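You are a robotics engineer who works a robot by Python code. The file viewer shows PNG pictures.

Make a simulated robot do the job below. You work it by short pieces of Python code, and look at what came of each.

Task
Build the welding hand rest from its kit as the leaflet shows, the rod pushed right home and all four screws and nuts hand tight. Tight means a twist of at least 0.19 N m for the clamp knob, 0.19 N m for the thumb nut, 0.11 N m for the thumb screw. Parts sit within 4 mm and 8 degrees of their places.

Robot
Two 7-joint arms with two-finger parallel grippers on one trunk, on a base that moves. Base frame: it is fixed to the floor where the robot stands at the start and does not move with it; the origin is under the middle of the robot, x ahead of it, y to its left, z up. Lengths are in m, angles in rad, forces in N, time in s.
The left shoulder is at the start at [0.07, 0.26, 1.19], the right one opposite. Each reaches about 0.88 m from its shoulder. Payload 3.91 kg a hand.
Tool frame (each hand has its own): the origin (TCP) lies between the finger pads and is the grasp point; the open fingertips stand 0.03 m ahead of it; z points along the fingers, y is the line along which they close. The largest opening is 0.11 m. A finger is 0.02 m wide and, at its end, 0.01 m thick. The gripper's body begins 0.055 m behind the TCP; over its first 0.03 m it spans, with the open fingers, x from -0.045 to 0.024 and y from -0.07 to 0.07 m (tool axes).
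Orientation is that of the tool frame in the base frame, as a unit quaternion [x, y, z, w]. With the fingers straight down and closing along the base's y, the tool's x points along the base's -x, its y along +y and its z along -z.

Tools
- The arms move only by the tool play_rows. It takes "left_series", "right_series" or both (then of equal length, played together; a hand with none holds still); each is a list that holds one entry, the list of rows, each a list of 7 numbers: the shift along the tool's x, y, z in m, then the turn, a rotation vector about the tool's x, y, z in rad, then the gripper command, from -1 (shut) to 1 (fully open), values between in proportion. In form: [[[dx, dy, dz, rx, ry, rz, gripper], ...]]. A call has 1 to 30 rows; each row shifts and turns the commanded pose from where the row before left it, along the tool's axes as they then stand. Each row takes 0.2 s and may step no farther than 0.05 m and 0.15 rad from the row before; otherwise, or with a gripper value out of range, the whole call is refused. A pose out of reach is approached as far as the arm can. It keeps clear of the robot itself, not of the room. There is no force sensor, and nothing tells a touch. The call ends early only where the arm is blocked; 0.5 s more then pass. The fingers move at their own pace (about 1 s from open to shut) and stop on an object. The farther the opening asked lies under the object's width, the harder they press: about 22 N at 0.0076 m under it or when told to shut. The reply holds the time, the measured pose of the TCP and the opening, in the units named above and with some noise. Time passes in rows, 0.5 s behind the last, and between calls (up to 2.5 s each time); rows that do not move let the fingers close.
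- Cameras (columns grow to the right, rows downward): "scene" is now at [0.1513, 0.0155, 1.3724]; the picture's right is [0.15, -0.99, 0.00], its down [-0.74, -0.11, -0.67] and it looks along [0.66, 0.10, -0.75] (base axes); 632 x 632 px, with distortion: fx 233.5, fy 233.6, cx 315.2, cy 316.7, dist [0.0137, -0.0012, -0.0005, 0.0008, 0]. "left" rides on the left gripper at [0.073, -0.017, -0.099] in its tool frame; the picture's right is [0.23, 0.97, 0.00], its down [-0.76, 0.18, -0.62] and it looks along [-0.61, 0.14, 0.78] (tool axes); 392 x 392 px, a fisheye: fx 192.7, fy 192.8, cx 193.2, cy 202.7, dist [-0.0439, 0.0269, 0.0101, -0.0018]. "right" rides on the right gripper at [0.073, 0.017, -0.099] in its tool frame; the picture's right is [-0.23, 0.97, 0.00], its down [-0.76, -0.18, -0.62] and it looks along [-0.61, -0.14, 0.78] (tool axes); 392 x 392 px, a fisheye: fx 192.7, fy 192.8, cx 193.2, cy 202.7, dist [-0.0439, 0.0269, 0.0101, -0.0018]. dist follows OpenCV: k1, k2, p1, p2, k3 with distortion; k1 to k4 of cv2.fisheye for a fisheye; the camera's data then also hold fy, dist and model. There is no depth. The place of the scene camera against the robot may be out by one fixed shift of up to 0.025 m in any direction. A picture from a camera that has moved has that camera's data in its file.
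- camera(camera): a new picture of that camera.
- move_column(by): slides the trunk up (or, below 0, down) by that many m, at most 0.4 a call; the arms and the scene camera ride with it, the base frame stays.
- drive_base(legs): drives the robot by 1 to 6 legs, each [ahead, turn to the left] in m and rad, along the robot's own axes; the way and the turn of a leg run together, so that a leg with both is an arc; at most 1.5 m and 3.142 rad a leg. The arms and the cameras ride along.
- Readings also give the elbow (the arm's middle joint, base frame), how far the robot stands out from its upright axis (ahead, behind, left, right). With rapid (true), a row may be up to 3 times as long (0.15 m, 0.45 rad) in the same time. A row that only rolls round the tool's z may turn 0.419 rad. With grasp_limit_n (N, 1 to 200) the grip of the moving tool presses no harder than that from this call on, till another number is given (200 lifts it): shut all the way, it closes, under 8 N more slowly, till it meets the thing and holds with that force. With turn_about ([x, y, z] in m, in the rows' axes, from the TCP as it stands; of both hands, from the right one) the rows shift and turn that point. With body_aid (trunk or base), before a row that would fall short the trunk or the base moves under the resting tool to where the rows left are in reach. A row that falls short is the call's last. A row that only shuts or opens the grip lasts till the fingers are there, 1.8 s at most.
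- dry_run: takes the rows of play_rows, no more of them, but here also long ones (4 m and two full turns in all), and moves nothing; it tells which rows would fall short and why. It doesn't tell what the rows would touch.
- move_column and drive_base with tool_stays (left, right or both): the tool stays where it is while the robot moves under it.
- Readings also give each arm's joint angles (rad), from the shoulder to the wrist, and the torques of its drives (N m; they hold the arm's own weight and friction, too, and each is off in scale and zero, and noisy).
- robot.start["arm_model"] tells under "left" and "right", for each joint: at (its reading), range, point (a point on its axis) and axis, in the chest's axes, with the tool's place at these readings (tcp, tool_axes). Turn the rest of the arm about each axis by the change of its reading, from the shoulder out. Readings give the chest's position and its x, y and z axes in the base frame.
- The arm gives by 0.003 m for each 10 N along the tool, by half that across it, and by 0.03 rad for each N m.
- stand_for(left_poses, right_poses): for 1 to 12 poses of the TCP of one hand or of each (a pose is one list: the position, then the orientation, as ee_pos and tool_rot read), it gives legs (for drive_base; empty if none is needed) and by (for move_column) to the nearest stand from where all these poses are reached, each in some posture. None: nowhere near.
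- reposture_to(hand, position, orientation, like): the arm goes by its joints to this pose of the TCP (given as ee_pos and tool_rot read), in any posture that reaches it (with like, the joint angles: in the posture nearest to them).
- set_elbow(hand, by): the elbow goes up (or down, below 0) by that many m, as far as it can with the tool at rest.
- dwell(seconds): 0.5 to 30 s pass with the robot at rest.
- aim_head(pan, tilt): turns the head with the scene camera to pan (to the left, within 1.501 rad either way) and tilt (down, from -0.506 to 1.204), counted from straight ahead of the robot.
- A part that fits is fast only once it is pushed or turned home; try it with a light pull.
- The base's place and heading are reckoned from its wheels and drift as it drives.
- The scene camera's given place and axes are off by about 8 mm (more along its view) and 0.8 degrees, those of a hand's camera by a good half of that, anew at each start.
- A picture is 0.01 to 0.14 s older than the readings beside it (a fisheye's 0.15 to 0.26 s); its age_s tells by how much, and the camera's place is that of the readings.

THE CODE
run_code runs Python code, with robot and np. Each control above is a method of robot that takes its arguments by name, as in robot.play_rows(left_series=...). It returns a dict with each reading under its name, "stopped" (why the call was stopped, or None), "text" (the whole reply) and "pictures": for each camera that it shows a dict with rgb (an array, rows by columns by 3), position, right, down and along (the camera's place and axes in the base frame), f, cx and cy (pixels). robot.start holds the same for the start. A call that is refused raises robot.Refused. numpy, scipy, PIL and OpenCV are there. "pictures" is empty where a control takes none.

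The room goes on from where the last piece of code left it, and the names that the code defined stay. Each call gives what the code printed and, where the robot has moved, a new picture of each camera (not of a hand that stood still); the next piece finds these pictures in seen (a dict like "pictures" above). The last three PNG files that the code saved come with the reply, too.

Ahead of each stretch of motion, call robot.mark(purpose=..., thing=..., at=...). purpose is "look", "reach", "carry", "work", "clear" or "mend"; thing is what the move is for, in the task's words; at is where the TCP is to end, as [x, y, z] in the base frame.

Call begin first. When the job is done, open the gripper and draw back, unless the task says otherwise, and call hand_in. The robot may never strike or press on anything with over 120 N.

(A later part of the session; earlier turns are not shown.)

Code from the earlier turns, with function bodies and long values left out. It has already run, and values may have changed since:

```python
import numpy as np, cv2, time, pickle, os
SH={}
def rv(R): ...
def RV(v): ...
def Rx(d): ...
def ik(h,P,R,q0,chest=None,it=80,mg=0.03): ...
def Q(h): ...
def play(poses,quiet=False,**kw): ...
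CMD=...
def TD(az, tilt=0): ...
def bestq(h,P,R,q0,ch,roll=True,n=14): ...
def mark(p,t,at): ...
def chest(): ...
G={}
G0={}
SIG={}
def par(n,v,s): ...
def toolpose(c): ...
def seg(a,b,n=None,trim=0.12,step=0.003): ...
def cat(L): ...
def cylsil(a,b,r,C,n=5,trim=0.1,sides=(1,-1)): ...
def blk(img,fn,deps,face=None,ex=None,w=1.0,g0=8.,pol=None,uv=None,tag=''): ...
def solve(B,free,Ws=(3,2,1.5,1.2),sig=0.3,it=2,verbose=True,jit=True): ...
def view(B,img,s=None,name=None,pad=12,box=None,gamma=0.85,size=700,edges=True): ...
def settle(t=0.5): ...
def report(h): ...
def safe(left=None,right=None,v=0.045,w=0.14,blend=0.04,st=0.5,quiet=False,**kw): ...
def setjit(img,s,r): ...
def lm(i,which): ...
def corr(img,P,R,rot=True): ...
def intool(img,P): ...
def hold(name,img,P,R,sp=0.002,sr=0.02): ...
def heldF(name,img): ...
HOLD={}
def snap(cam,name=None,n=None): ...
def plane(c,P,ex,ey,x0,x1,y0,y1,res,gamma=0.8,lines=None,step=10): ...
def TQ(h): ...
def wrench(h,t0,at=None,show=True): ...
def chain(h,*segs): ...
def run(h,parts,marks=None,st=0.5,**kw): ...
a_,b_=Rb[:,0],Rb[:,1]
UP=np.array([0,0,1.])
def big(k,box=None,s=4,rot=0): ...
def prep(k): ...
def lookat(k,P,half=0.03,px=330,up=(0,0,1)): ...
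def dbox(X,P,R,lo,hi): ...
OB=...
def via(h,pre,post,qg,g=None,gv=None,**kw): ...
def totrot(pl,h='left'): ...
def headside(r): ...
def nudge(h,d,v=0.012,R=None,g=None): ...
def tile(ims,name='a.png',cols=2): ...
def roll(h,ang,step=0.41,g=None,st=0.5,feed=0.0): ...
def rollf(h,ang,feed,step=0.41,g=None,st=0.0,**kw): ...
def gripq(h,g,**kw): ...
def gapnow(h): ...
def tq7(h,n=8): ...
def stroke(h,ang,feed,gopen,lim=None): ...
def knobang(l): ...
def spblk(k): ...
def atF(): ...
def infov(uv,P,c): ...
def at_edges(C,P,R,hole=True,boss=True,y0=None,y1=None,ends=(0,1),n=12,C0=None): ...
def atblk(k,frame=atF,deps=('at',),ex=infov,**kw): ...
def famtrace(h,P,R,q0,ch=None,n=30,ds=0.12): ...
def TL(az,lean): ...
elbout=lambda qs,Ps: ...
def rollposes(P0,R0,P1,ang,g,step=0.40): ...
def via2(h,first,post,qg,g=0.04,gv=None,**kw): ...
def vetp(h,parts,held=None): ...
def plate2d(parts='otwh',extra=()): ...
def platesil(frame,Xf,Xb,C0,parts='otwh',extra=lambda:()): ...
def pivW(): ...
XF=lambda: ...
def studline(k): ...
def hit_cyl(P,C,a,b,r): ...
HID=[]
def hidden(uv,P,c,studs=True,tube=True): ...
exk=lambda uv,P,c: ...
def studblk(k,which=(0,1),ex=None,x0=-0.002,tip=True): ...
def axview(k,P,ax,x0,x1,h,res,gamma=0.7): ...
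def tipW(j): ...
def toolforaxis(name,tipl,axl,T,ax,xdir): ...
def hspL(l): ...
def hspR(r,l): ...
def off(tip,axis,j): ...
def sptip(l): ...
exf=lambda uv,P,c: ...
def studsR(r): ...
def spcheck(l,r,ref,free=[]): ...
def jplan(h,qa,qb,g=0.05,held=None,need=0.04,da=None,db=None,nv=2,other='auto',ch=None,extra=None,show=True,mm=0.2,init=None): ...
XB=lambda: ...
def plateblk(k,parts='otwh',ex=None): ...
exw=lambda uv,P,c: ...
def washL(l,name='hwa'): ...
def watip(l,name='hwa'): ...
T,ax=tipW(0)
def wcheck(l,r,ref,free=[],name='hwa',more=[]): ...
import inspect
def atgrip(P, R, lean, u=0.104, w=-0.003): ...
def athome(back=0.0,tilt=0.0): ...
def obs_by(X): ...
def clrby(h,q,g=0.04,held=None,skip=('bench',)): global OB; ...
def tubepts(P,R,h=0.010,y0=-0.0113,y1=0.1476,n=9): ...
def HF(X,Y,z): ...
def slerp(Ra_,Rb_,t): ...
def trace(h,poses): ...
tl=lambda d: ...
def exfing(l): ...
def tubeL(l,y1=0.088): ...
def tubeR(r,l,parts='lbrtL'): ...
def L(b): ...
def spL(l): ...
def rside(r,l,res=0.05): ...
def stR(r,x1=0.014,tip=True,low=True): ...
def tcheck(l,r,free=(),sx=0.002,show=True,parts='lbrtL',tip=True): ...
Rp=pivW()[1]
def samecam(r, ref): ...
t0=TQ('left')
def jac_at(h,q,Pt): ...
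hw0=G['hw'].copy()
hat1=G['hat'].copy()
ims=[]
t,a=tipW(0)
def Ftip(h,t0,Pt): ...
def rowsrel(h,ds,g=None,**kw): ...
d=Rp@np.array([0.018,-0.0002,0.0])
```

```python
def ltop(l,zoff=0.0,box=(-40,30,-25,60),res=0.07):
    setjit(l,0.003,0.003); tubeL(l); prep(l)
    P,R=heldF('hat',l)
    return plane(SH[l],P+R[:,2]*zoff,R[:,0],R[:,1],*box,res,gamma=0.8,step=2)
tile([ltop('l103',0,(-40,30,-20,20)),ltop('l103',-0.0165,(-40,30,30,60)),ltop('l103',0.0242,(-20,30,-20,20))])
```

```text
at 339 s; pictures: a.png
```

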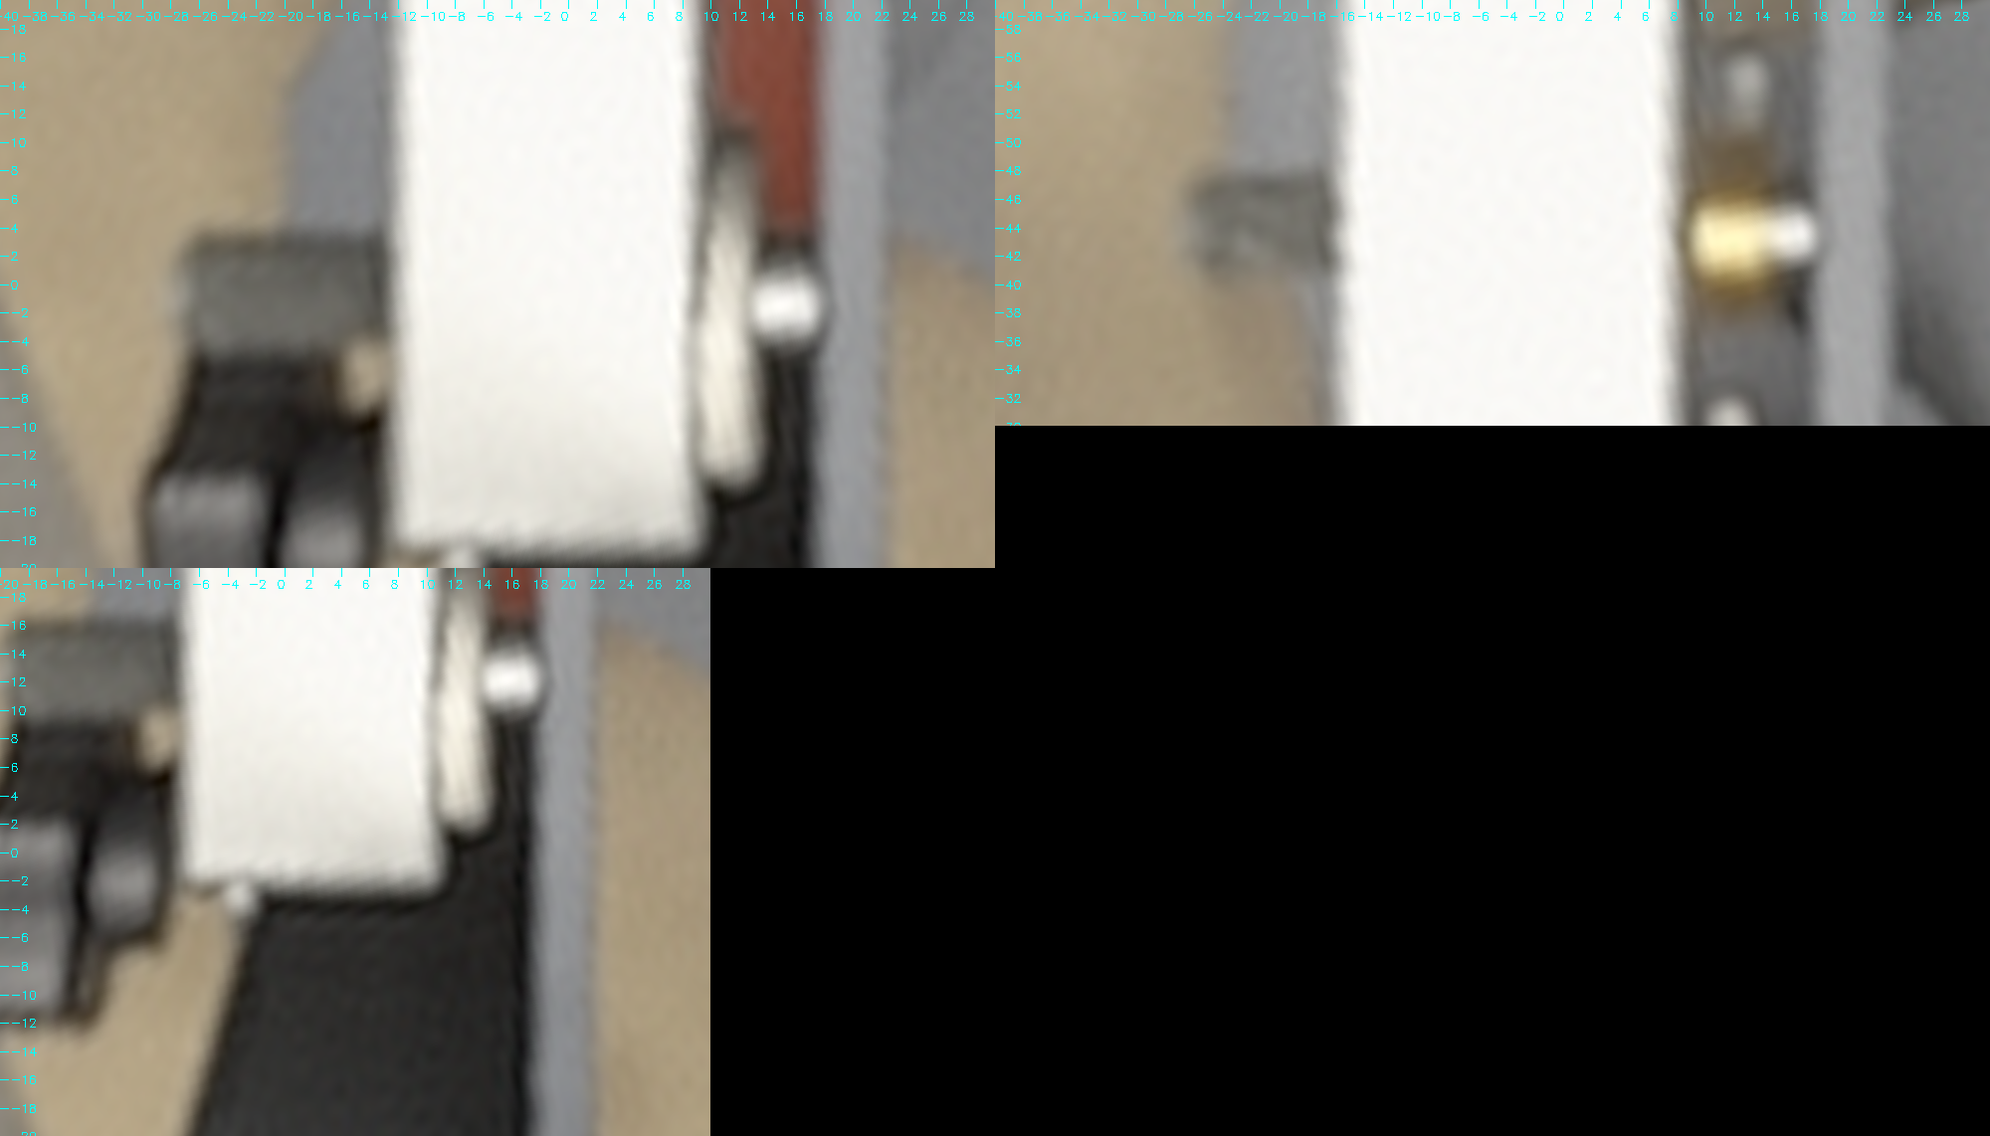

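```python
Pc,Rc_,_=CMD['left']
Ppiv=Pc+Rc_@G['hat'][:3]
def aboutpiv(da,dz,deg):
    Rr=RV(Rp[:,0]*np.radians(deg)); return (Ppiv+Rr@(Pc-Ppiv)+Rp@[da*1e-3,0,dz*1e-3],Rr@Rc_,0.0)
poses=[aboutpiv(1.5,0.2,0),aboutpiv(3.2,0.4,-0.3),aboutpiv(4.8,0.4,-0.7),aboutpiv(6.2,0.4,-1.2),aboutpiv(6.5,0.4,-1.8),aboutpiv(6.5,0.4,-2.3)]
print((poses[-1][0]-Pc)@Rp*1000)
mark('carry','arm tube',poses[-1][0])
play({'left':poses},quiet=True); report('left')
F=Ftip('left',t0,tipW(0)[0]+Rp[:,0]*0.03)
snap('left','l104');snap('right','r104')
tile([big('l104',(160,10,280,200),5),ltop('l104',0,(-40,30,-20,60))])
```

```text
[ 6.5     1.1813 -4.3655]
left P [0.573  0.1253 1.1121] err mm [ 0.7 -0.9 -0.4] (read [ 2.  -1.3 -0. ] ) rot err deg [ 0.03  0.39 -0.5 ] gap 0.0197 
   q [ 1.3   1.15 -1.42  1.95 -1.21  0.02 -2.03] tq [18.27  4.55 12.95 -0.5   0.58 -0.23  0.18]
   F (a,b,z) [ 2.03  0.59 -0.85] res [ 1.69  0.28  1.31 -0.9  -0.1   0.1  -0.  ]
at 340 s; pictures: scene, left, a.png
```

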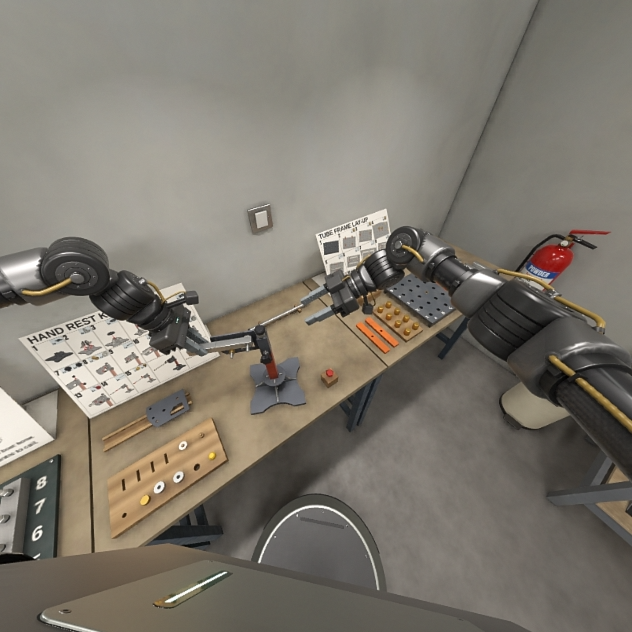

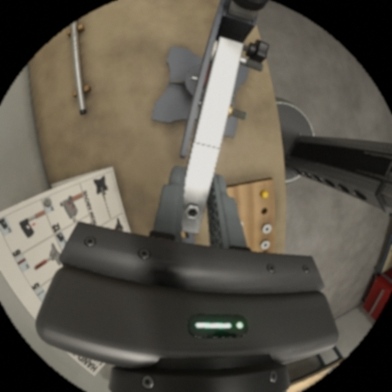

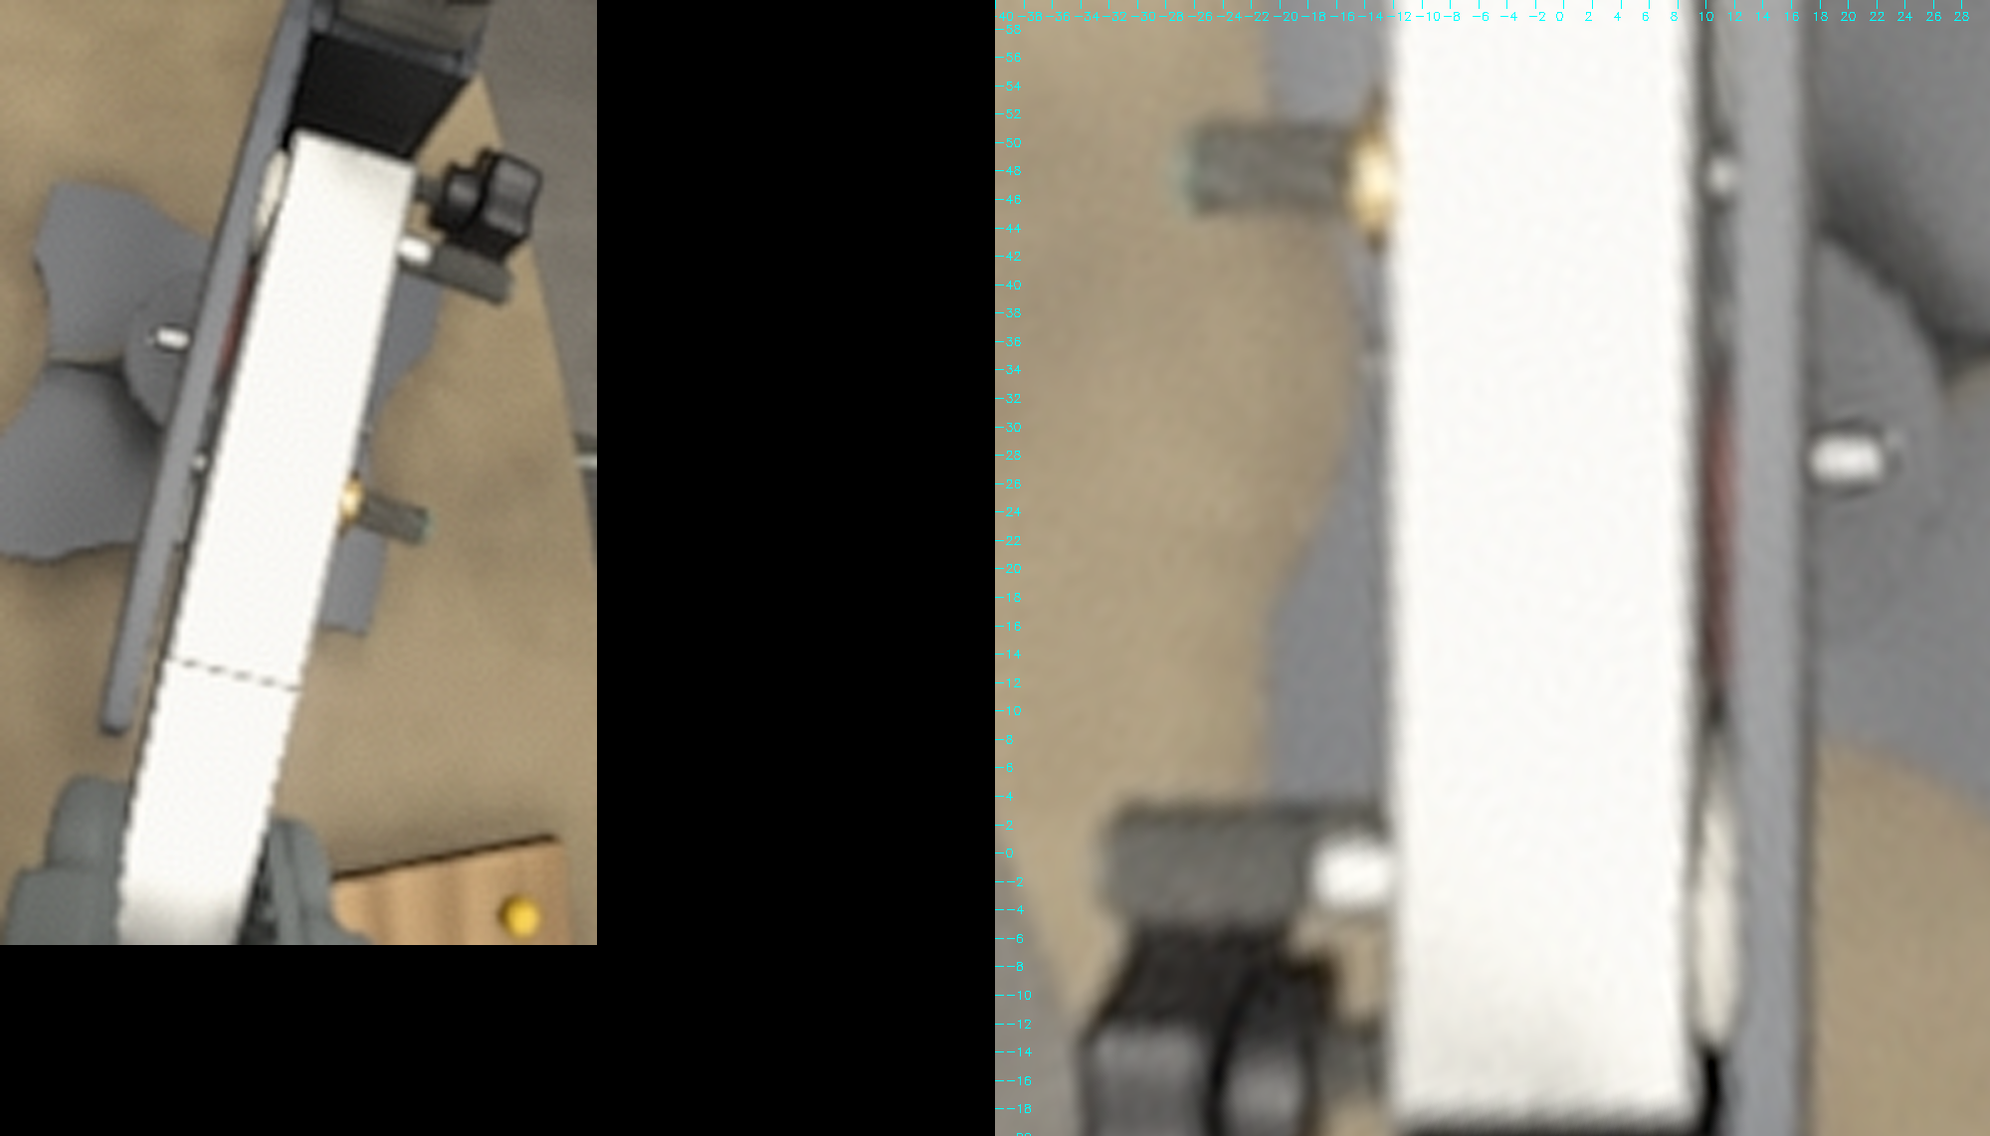

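```python
for i in range(76,90):
    k='l%d'%i
    if k in SH:
        P,R=toolpose(SH[k]); st=SH[k]['ST']
        print(k,np.round(P,4),'z',np.round(R[:,2],2),'x',np.round(R[:,0],2),np.round(st['left_joint angles'],2),round(st['left_finger_gap'],4))
print(G['washA'],G['washB'],G['washR'],G['hwa'],G['waS'])
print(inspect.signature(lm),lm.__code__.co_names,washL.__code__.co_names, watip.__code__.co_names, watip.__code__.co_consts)
print(HID)
```

```text
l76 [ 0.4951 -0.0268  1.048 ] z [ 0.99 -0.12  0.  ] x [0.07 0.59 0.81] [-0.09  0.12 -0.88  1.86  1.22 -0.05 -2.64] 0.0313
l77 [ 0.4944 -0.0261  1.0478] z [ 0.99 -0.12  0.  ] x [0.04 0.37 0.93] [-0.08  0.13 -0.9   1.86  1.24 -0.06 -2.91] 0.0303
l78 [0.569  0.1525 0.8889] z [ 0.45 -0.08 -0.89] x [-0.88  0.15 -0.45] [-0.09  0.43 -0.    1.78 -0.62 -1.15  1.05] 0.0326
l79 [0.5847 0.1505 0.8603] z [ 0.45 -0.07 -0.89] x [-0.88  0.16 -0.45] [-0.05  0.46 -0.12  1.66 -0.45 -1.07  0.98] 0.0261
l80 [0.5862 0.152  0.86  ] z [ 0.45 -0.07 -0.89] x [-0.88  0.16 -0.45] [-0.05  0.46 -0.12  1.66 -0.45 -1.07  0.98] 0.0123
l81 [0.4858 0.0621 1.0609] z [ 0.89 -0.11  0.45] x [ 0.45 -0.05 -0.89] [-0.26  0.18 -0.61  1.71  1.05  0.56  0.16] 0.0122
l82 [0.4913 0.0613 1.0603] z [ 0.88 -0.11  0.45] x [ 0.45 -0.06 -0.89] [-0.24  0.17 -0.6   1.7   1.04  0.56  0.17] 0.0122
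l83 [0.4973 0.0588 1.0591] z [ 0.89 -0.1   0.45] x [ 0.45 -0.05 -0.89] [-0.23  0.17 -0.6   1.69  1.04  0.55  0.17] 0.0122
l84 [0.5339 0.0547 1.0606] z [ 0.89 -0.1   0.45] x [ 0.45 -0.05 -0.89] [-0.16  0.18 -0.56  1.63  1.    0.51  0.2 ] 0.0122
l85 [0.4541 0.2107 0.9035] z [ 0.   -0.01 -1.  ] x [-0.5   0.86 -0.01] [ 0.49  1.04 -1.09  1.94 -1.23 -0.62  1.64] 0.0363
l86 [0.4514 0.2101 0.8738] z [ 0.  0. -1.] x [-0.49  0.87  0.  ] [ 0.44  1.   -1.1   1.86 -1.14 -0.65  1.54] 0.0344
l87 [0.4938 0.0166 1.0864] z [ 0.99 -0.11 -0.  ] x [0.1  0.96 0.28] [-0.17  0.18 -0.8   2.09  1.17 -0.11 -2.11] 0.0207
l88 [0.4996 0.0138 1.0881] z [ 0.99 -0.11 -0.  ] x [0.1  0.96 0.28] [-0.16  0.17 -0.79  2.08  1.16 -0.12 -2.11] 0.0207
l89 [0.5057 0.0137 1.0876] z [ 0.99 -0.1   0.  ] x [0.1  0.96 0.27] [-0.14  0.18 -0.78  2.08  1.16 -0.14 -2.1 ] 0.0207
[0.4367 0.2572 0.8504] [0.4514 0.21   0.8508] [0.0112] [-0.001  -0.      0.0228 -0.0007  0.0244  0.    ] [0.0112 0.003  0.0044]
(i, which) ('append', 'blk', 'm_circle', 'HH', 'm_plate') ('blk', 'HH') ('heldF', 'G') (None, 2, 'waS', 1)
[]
at 340 s; pictures: none, as the robot has not moved
```

```python
def tubeW():
    P,R=pivW(); return P+R@np.array([0.0005,0,0]),R@Rx(0.5)
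OB['tube']=lambda X: dbox(X,*tubeW(),np.array([-0.010,-0.012,-0.010]),np.array([0.010,0.148,0.016]))
wA=G['washA'].copy()
Rpl=SH['l88']['CMD']['left'][1]; Ppl=SH['l87']['CMD']['left'][0]
qpl=np.array([-0.17,0.18,-0.8,2.09,1.17,-0.11,-2.11])
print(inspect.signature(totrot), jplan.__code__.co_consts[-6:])
res={}
for phi in (-70,-30,10,50):
    Rw=TD(phi); Pw=wA+UP*0.0245
    qa,m=bestq('left',Pw+UP*0.05,Rw,np.array([0.5,1.05,-1.3,2.0,-1.1,-0.7,np.radians(phi)*0.9-0.2]),chest())
    qb=ik('left',Ppl-ax*0.03,Rpl,qpl,chest())[0]
    print('phi',phi,np.round(qa,2),round(m,2))
    PR=jplan('left',qa,qb,g=0.025,need=0.04,init=[(0.44,0.17,0.97),(0.43,0.09,1.02)],show=(phi==-30))
    Rs=[p[1] for p in PR]; Ps=np.array([p[0] for p in PR])
    print('   rot',np.degrees(sum(np.linalg.norm(rv(a.T@b)) for a,b in zip(Rs[:-1],Rs[1:]))),'len',np.linalg.norm(np.diff(Ps,axis=0),axis=1).sum(), 'first leg',np.degrees(np.linalg.norm(rv(CMD['left'][1].T@Rw))))
    res[phi]=PR
```

```text
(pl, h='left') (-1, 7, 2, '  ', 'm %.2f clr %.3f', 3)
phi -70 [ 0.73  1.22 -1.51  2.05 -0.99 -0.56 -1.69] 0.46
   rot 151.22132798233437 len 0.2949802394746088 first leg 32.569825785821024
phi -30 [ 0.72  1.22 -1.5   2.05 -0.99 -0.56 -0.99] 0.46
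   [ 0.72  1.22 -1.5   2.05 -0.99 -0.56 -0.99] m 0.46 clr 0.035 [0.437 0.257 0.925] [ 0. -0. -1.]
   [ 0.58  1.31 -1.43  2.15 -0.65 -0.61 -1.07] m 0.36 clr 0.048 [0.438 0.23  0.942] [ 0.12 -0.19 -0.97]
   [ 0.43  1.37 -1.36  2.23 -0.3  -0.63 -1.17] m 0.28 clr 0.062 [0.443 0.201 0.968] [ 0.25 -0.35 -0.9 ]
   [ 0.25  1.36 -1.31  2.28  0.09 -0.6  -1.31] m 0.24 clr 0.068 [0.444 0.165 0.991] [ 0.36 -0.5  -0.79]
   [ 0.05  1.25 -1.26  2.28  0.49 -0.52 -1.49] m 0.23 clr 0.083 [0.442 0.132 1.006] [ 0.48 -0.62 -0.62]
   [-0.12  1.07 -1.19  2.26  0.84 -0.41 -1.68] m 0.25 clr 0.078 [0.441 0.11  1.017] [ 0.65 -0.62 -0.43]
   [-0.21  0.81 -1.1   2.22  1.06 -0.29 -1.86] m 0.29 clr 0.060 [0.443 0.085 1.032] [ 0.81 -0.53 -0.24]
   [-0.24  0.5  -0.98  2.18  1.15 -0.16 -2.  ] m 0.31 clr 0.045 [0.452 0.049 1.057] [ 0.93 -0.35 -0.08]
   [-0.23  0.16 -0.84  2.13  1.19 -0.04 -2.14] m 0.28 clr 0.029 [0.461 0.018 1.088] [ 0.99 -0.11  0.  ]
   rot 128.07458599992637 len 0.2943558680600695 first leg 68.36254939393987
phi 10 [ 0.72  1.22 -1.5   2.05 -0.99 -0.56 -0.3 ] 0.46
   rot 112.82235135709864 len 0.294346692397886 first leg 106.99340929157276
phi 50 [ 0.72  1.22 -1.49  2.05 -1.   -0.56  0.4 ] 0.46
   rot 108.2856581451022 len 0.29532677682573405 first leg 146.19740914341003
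at 340 s; pictures: none, as the robot has not moved
```

```python
Pc,Rc_,_=CMD['left']
mark('clear','arm tube',Pc-Rp[:,0]*0.0015)
play({'left':[(Pc-Rp[:,0]*0.0015,Rc_,0.0),(Pc-Rp[:,0]*0.0015,Rc_,0.034)]},quiet=True,st=0.5) if False else None
nudge('left',-Rp[:,0]*0.0015,v=0.01)
gripq('left',0.036)
snap('left','l105')
Pc,Rc_,_=CMD['left']
Rw=TD(-30); Pw=wA+UP*0.0247
hov=Pw+UP*0.03
W=[(Pc-Rc_[:,2]*0.042,Rc_,0.036,0.02),(np.array([0.50,0.195,1.135]),slerp(Rc_,Rw,0.3),0.036,0.04),(np.array([0.44,0.255,0.96]),Rw,0.036,0.03),(hov,Rw,0.036)]
parts=chain('left',(W[:1],dict(v=0.025,w=0.135)),(W[1:],dict(v=0.04,w=0.135)))
trace('left',sum(parts,[]))
vetp('left',parts)
tile([big('l105',(140,10,280,240),4)])
```

```text
left P [0.5722 0.1259 1.1133] err mm [ 1.4 -0.4  0.8] (read [ 1.8 -0.5 -0.1] ) rot err deg [ 0.08 -0.04 -0.21] gap 0.0197 
   q [ 1.3   1.16 -1.41  1.96 -1.2   0.01 -2.02] tq [18.19  4.33 11.99  0.19  0.24 -0.17  0.13]
[0.571 0.134 1.132] [ 1.34  1.18 -1.4   1.99 -1.24  0.04 -1.99  0.  ] 0.22
[0.572 0.141 1.152] [ 1.38  1.2  -1.38  2.01 -1.29  0.08 -1.98  0.  ] 0.18
[0.56  0.15  1.149] [ 1.37  1.23 -1.38  2.06 -1.29  0.06 -1.9   0.  ] 0.18
[0.539 0.166 1.144] [ 1.35  1.28 -1.38  2.16 -1.29  0.01 -1.76  0.  ] 0.18
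[0.513 0.185 1.137] [ 1.33  1.34 -1.4   2.27 -1.29 -0.04 -1.59  0.  ] 0.18
[0.495 0.2   1.119] [ 1.29  1.36 -1.43  2.32 -1.28 -0.12 -1.45  0.  ] 0.19
[0.485 0.21  1.092] [ 1.23  1.36 -1.47  2.32 -1.25 -0.21 -1.34  0.  ] 0.19
[0.476 0.219 1.065] [ 1.16  1.35 -1.51  2.31 -1.21 -0.3  -1.24  0.  ] 0.21
[0.466 0.229 1.037] [ 1.1   1.33 -1.55  2.28 -1.17 -0.38 -1.14  0.  ] 0.23
[0.457 0.238 1.009] [ 1.04  1.3  -1.59  2.24 -1.13 -0.44 -1.04  0.  ] 0.27
[0.447 0.248 0.982] [ 0.98  1.28 -1.63  2.19 -1.09 -0.49 -0.95  0.  ] 0.32
[0.44  0.255 0.946] [ 0.9   1.24 -1.66  2.11 -1.01 -0.53 -0.93  0.  ] 0.41
[0.438 0.257 0.919] [ 0.84  1.21 -1.68  2.04 -0.92 -0.55 -0.99  0.  ] 0.48
[0.437 0.257 0.905] [ 0.82  1.19 -1.68  2.   -0.87 -0.55 -1.03  0.  ] 0.52
14 rows dry ok | end [ 0.82  1.19 -1.68  2.   -0.87 -0.55 -1.03] min margin 0.18 clr [0.02 0.02 0.02 0.02 0.03 0.05 0.07 0.06 0.04 0.04 0.05 0.05 0.03 0.02]
at 342 s; pictures: scene, left, a.png
```

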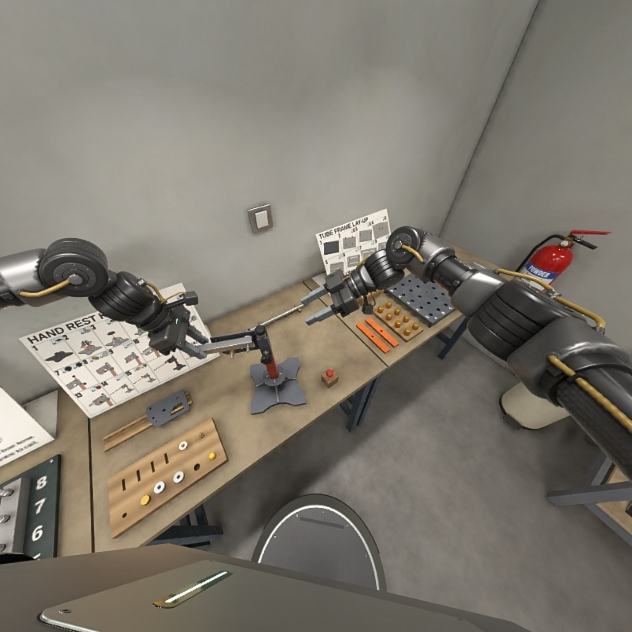

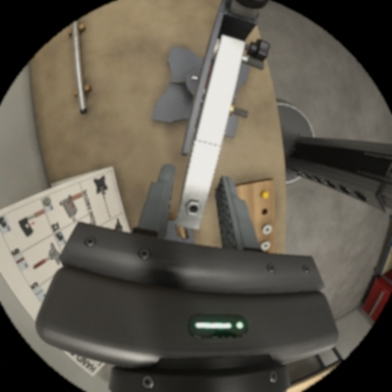

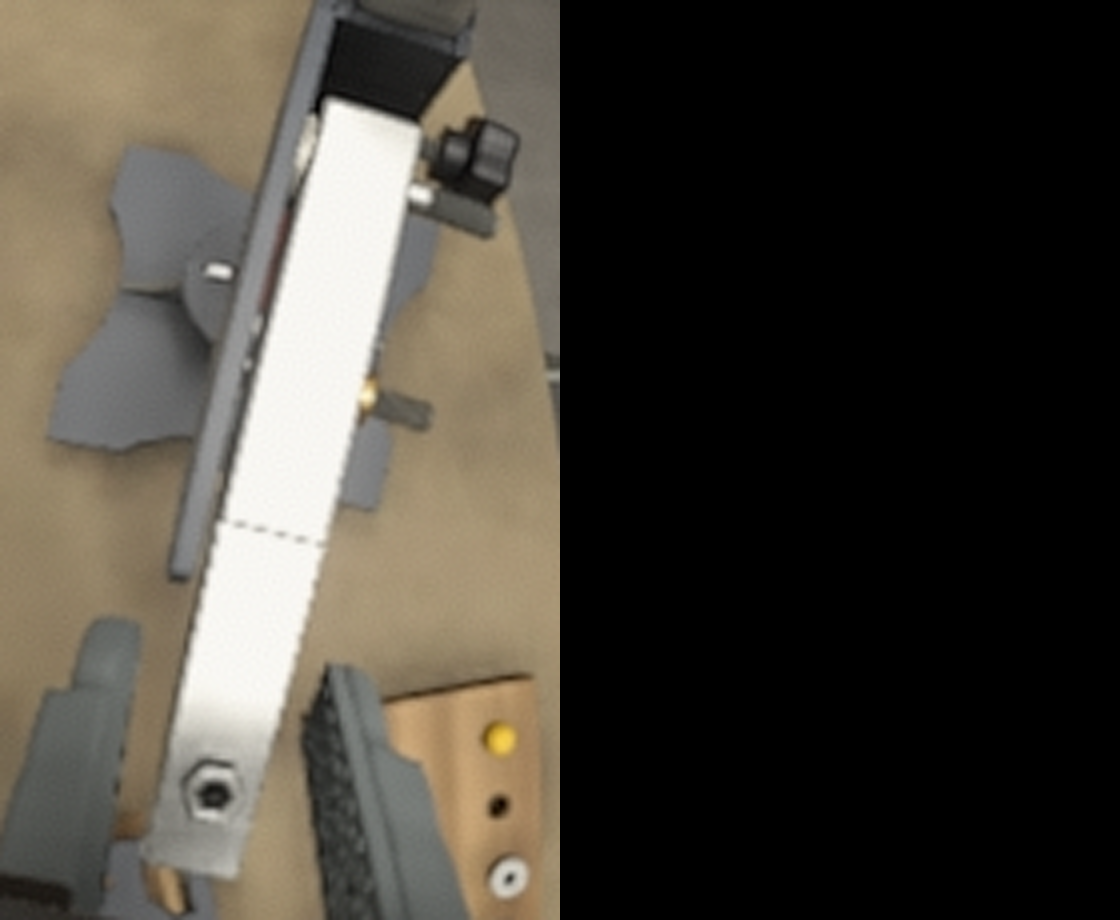

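```python
run('left',parts,{0:('clear','arm tube',W[0][0]),1:('reach','second nylon washer',hov)})
snap('left','l106');snap('right','r106');snap('scene','s106')
wA0=G['washA'].copy()
B=L(lm('l106',['nutA','nutB','washA']))
solve(B,[])
print(G['j_l106'])
tile([view(B,'l106',size=900),lookat('r106',tipW(0)[0],0.08,600),lookat('s106',tipW(0)[0]+b_*0.05,0.12,500)],cols=3)
```

```text
left P [0.4366 0.2587 0.9059] err mm [-0.1  1.4  0.8] (read [-0.7  1.6  0.9] ) rot err deg [-0.19  0.22  0.04] gap 0.0354 
   q [ 0.8   1.2  -1.67  2.   -0.88 -0.55 -1.03] tq [10.87  8.49  7.31  3.91  0.01  0.08 -0.01]
  l106 nutA 1/16 0.53 | nutB 10/16 0.25 | washA 16/16 0.14
[-0.0008 -0.001   0.0001 -0.0003  0.0003  0.0001]
at 346 s; pictures: scene, left, a.png
```

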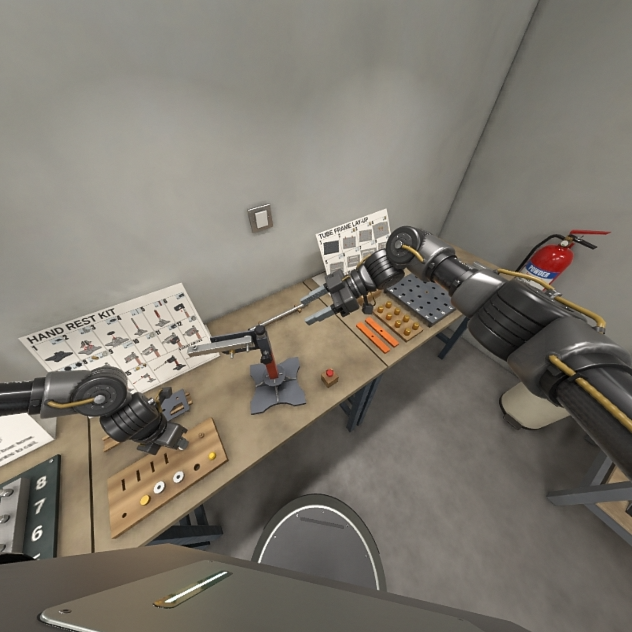

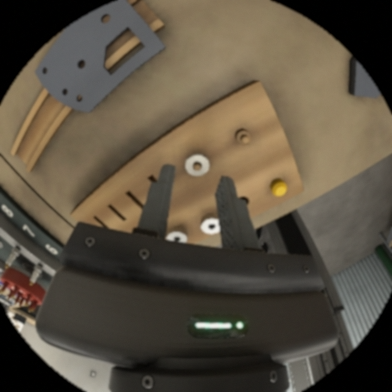

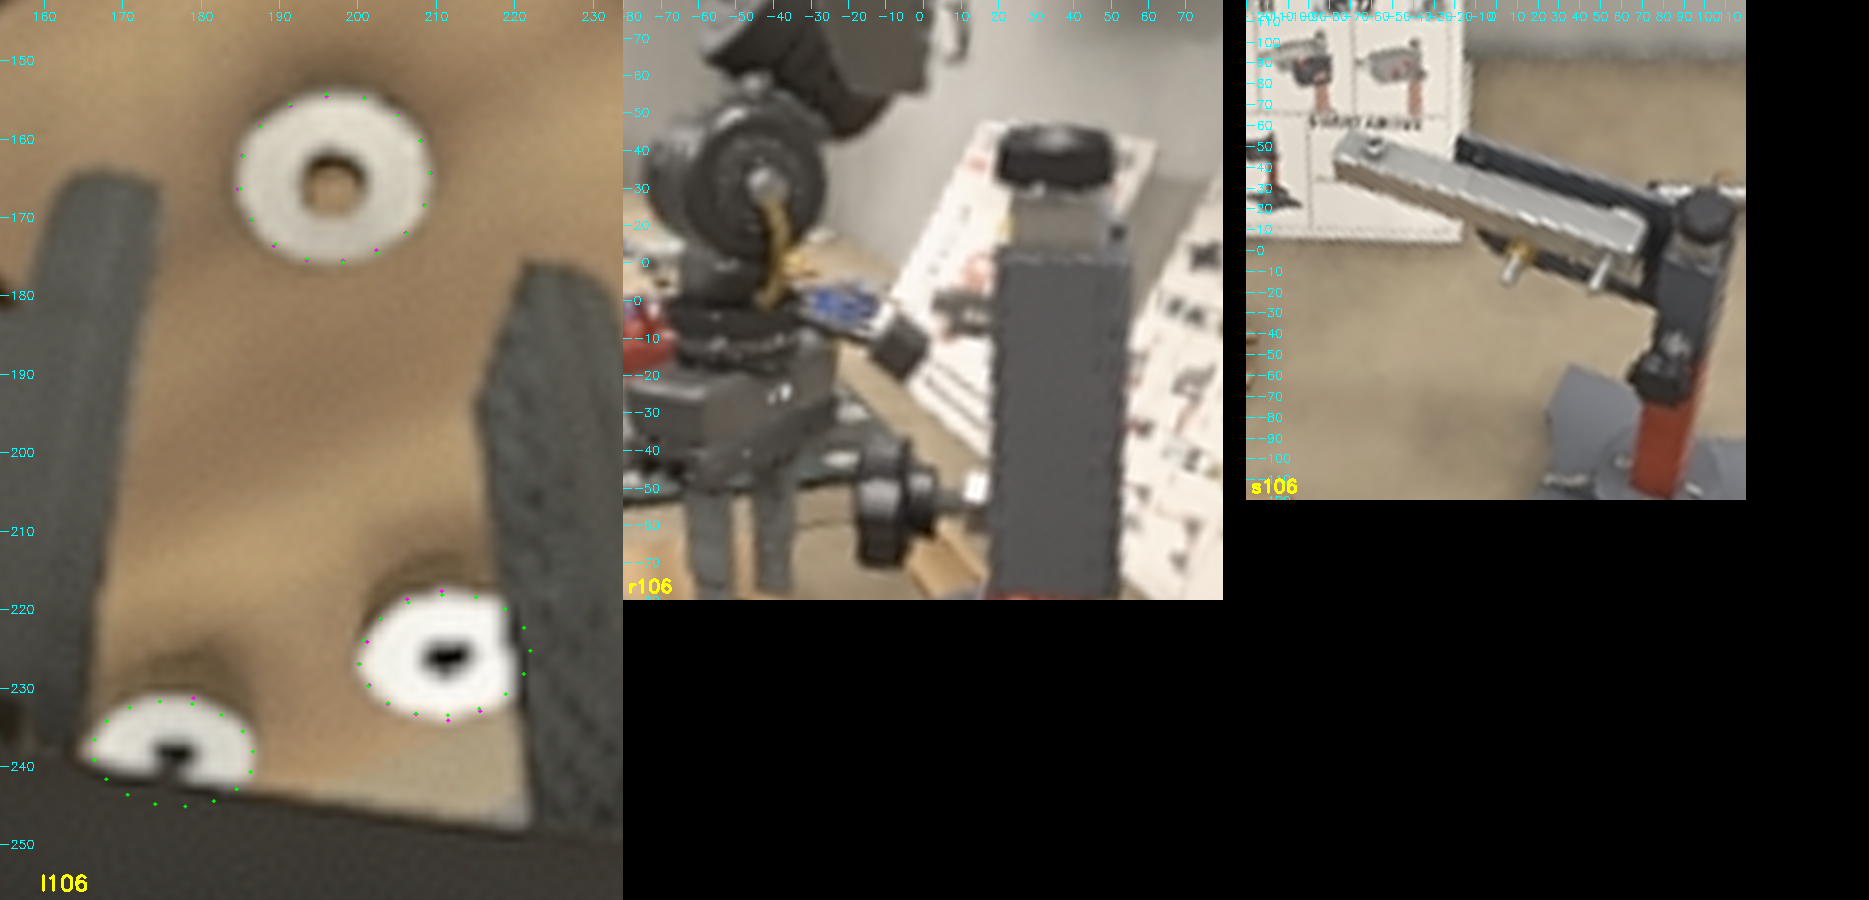

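```python
Pw=G['washA']+UP*0.0250
Pk,Rk=corr('l106',Pw,Rw)
mark('reach','second nylon washer',Pk)
safe(left=[(Pk,Rk,0.032)],v=0.022)
snap('left','l107')
B=L(lm('l107',['nutB','washA']))
solve(B,[])
print(G['j_l107'],intool('l107',G['washA'])*1000)
tile([view(B,'l107',box=(150,150,250,260),size=800),big('l86',(150,150,250,260),7)])
```

```text
left P [0.4358 0.2554 0.8733] err mm [-0.6 -0.2 -1. ] (read [ 0.2 -0.8 -1.2] ) rot err deg [ 0.04 -0.3  -0.01] gap 0.0318 
   q [ 0.75  1.14 -1.68  1.91 -0.79 -0.57 -1.09] tq [10.83  8.54  7.01  4.08 -0.02  0.05 -0.01]
  l107 nutB 0/16 0.00 | washA 16/16 0.28
[-0.0007 -0.0012  0.0002 -0.0004  0.0002  0.0002] [-2.1175 -1.7494 23.1857]
at 348 s; pictures: scene, left, a.png
```

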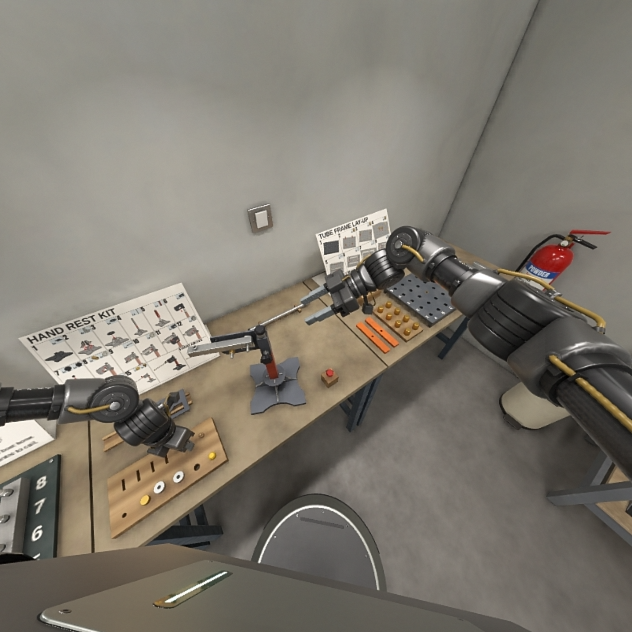

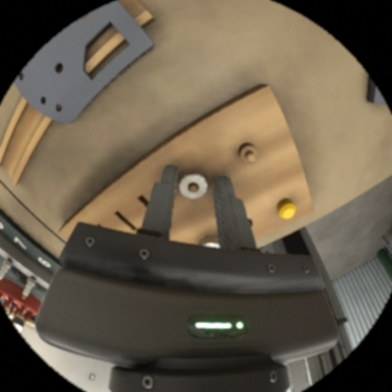

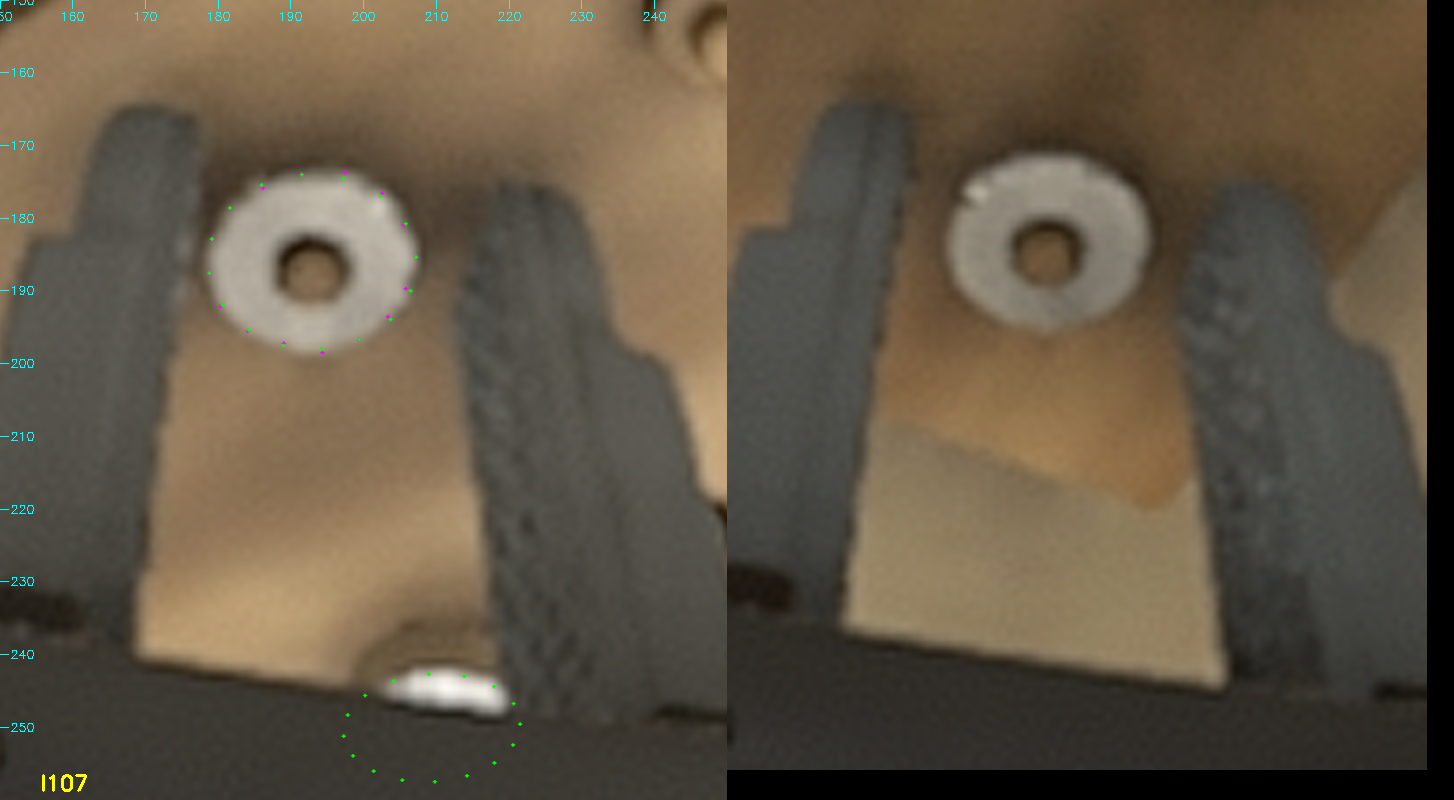

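```python
Pc,Rc_,_=CMD['left']
d=Rc_@np.array([-0.0018,-0.0016,-0.0014])
mark('reach','second nylon washer',Pc+d)
play({'left':[(Pc+d*0.6,Rc_,0.030),(Pc+d,Rc_,0.028)]},quiet=True)
t0=TQ('left')
gripq('left',0.0)
settle(); report('left'); wrench('left',t0)
snap('left','l108')
hwaB=G['hwa'].copy()
hold('hwa2','l108',G['washA'],np.eye(3)) if False else None
par('hwa2',hwaB.copy(),np.array([0.002,0.0005,0.0012,0.03,0.03,1e-4])); HOLD['hwa2']=HOLD['hwa']
G['hwa2'][2]=0.0245; G0['hwa2']=G['hwa2'].copy()
B=L(washL('l108','hwa2'))
solve(B,['hwa2'],jit=False)
tile([view(B,'l108',box=(160,155,230,215),size=800),big('l87',(160,155,230,215),11)])
```

```text
left P [0.4359 0.258  0.8753] err mm [ 0.3  0.2 -0.3] (read [-0.5  0.3 -0.2] ) rot err deg [ 0.02 -0.27 -0.02] gap 0.0213 
   q [ 0.74  1.15 -1.68  1.91 -0.79 -0.57 -1.1 ] tq [10.81  8.2   6.84  3.84  0.01  0.05 -0.02]
   push N [ 0.  -0.2  0.7] Nm [ 0.01 -0.01  0.01] dtq [ 0.7  -0.21  0.01  0.16  0.04 -0.01  0.01]
hwa2       [-0.57  0.02 25.24 -3.04 48.16  0.01] +- [ 0.6   0.19  0.96 21.46 17.    0.1 ]
  l108  19/20 0.46
at 350 s; pictures: scene, left, a.png
```

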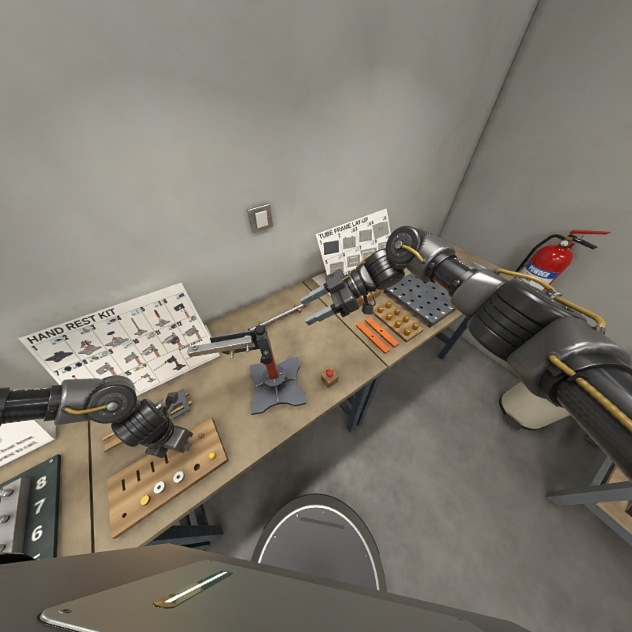

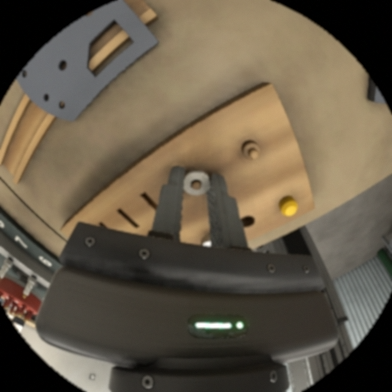

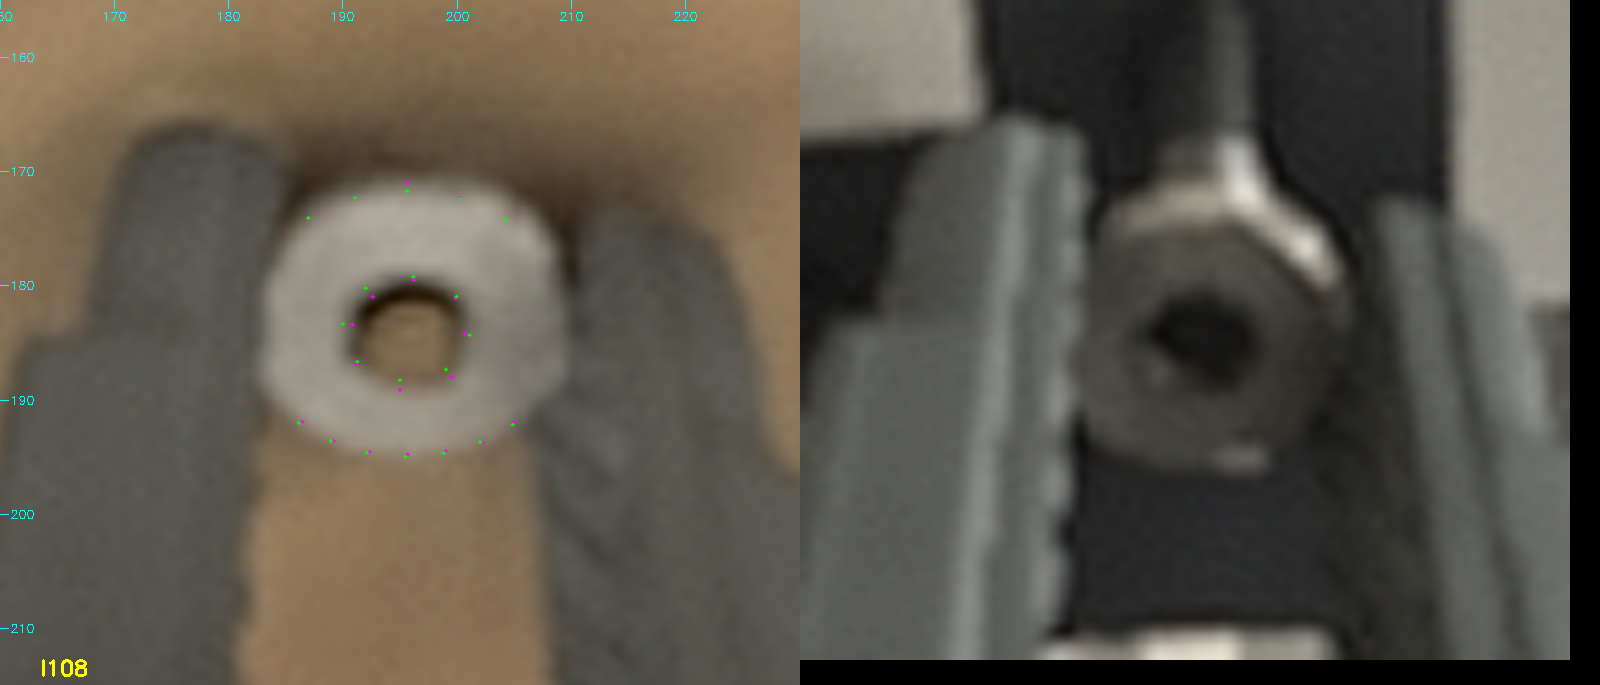

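```python
G['hwa2']=np.array([-0.0005,0,0.025,0,0,0]); G0['hwa2']=G['hwa2'].copy(); SIG['hwa2']=np.array([0.002,0.0005,0.0005,0.005,0.005,1e-4])
solve(B,['hwa2'],jit=False)
P89,R89,_=SH['l89']['CMD']['left']
Phov=P89+R89@(hwaB[:3]-G['hwa2'][:3])-ax*(0.0036+0.009)
Pc,Rc_,_=CMD['left']
pre=[(Pc+UP*0.035,Rc_,0.0,0.02)]
post=[(Phov-ax*0.028,R89,0.0,0.02),(Phov,R89,0.0)]
W=via('left',pre,post,qpl,g=0.025,need=0.04,init=[(0.44,0.17,0.97),(0.43,0.09,1.02)])
parts=chain('left',(W[:1],dict(v=0.02,w=0.135)),(W[1:-1],dict(v=0.04,w=0.135)),(W[-1:],dict(v=0.02,w=0.135)))
vetp('left',parts)
```

```text
hwa2       [-0.57  0.11 25.38  0.72  2.4   0.  ] +- [0.3  0.16 0.45 4.94 4.86 0.1 ]
  l108  20/20 0.55
   [ 0.81  1.2  -1.66  2.02 -0.9  -0.56 -1.01] m 0.50 clr 0.021 [0.436 0.258 0.911] [ 0.  0. -1.]
   [ 0.78  1.35 -1.64  2.15 -0.66 -0.55 -1.07] m 0.37 clr 0.055 [0.44  0.247 0.949] [ 0.09 -0.17 -0.98]
   [ 0.71  1.45 -1.61  2.25 -0.37 -0.51 -1.15] m 0.26 clr 0.070 [0.441 0.221 0.987] [ 0.18 -0.35 -0.92]
   [ 0.54  1.47 -1.58  2.31  0.03 -0.44 -1.28] m 0.21 clr 0.078 [0.435 0.178 1.015] [ 0.27 -0.56 -0.78]
   [ 0.29  1.37 -1.54  2.31  0.49 -0.34 -1.47] m 0.20 clr 0.095 [0.43  0.137 1.033] [ 0.4  -0.72 -0.57]
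   [ 0.03  1.17 -1.44  2.28  0.9  -0.23 -1.67] m 0.23 clr 0.085 [0.427 0.112 1.042] [ 0.59 -0.73 -0.34]
   [-0.15  0.87 -1.26  2.24  1.11 -0.14 -1.85] m 0.28 clr 0.078 [0.426 0.079 1.051] [ 0.78 -0.61 -0.14]
   [-0.24  0.5  -1.01  2.19  1.13 -0.07 -2.01] m 0.33 clr 0.055 [0.438 0.037 1.072] [ 0.92 -0.4  -0.01]
   [-0.3   0.1  -0.73  2.13  1.05 -0.02 -2.16] m 0.38 clr 0.028 [0.462 0.017 1.089] [ 0.99 -0.11  0.  ]
24 rows dry ok | end [-0.04  0.27 -1.02  2.08  1.42 -0.14 -2.09] min margin 0.03 clr [0.   0.02 0.03 0.05 0.07 0.07 0.07 0.08 0.08 0.09 0.1  0.09 0.09 0.08 0.08 0.08 0.07 0.06 0.05 0.04 0.03 0.03 0.02 0.  ]
at 350 s; pictures: scene
```

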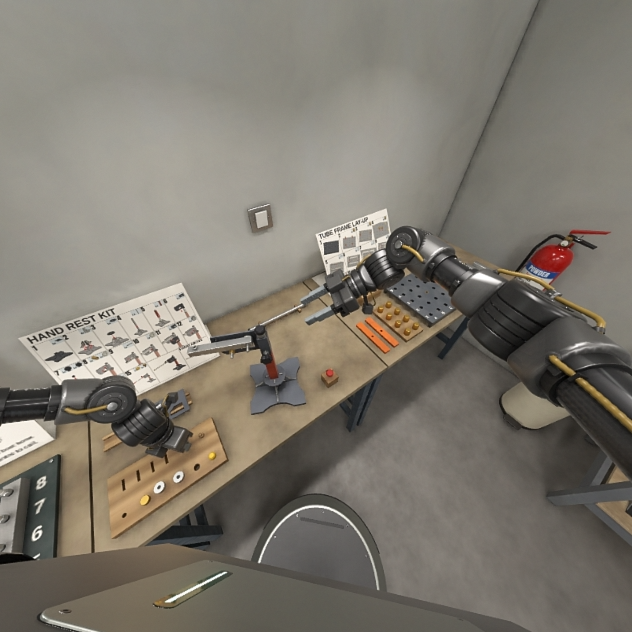

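```python
run('left',parts,{0:('carry','second nylon washer',Phov)})
snap('left','l109');snap('right','r109')
G['st0'][3]=0.0031; G['st1'][3]=0.0031
def stR(r,x1=0.013,tip=True,low=True):
    def fn(c):
        C=c['_C'] if '_C' in c else c['position']; out=[]; rr=0.0031-0.0002
        t,a=tipW(0)
        E=cylsil(t+a*0.003,t+a*x1,rr,C,n=7); up=E[0][:,2]>np.mean(E[0][:,2]); out.append((E[0][up],E[1][up]))
        if tip:
            Rp=pivW()[1]; out.append(seg(t+a*0.0004-Rp[:,2]*0.001,t+a*0.0004+Rp[:,2]*0.001,n=2,trim=0))
        if low:
            t,a=tipW(1)
            E=cylsil(t+a*0.005,t+a*0.013,rr,C,n=5); up=E[0][:,2]<np.mean(E[0][:,2]); out.append((E[0][up],E[1][up]))
        return cat(out)
    return blk(r,fn,('hw','st0','st1'),tag='st')
tile([big('l109',(120,60,260,220),6),lookat('r109',tipW(0)[0],0.04,800)])
```

```text
left P [0.4907 0.0146 1.0902] err mm [1.1 1.  1.5] (read [1.5 0.  0.4] ) rot err deg [ 0.05 -0.16  0.08] gap 0.0213 
   q [-0.15  0.18 -0.83  2.09  1.21 -0.11 -2.12] tq [ 3.96  0.53  1.68  7.94 -0.4   0.79 -0.05]
at 356 s; pictures: scene, left, a.png
```

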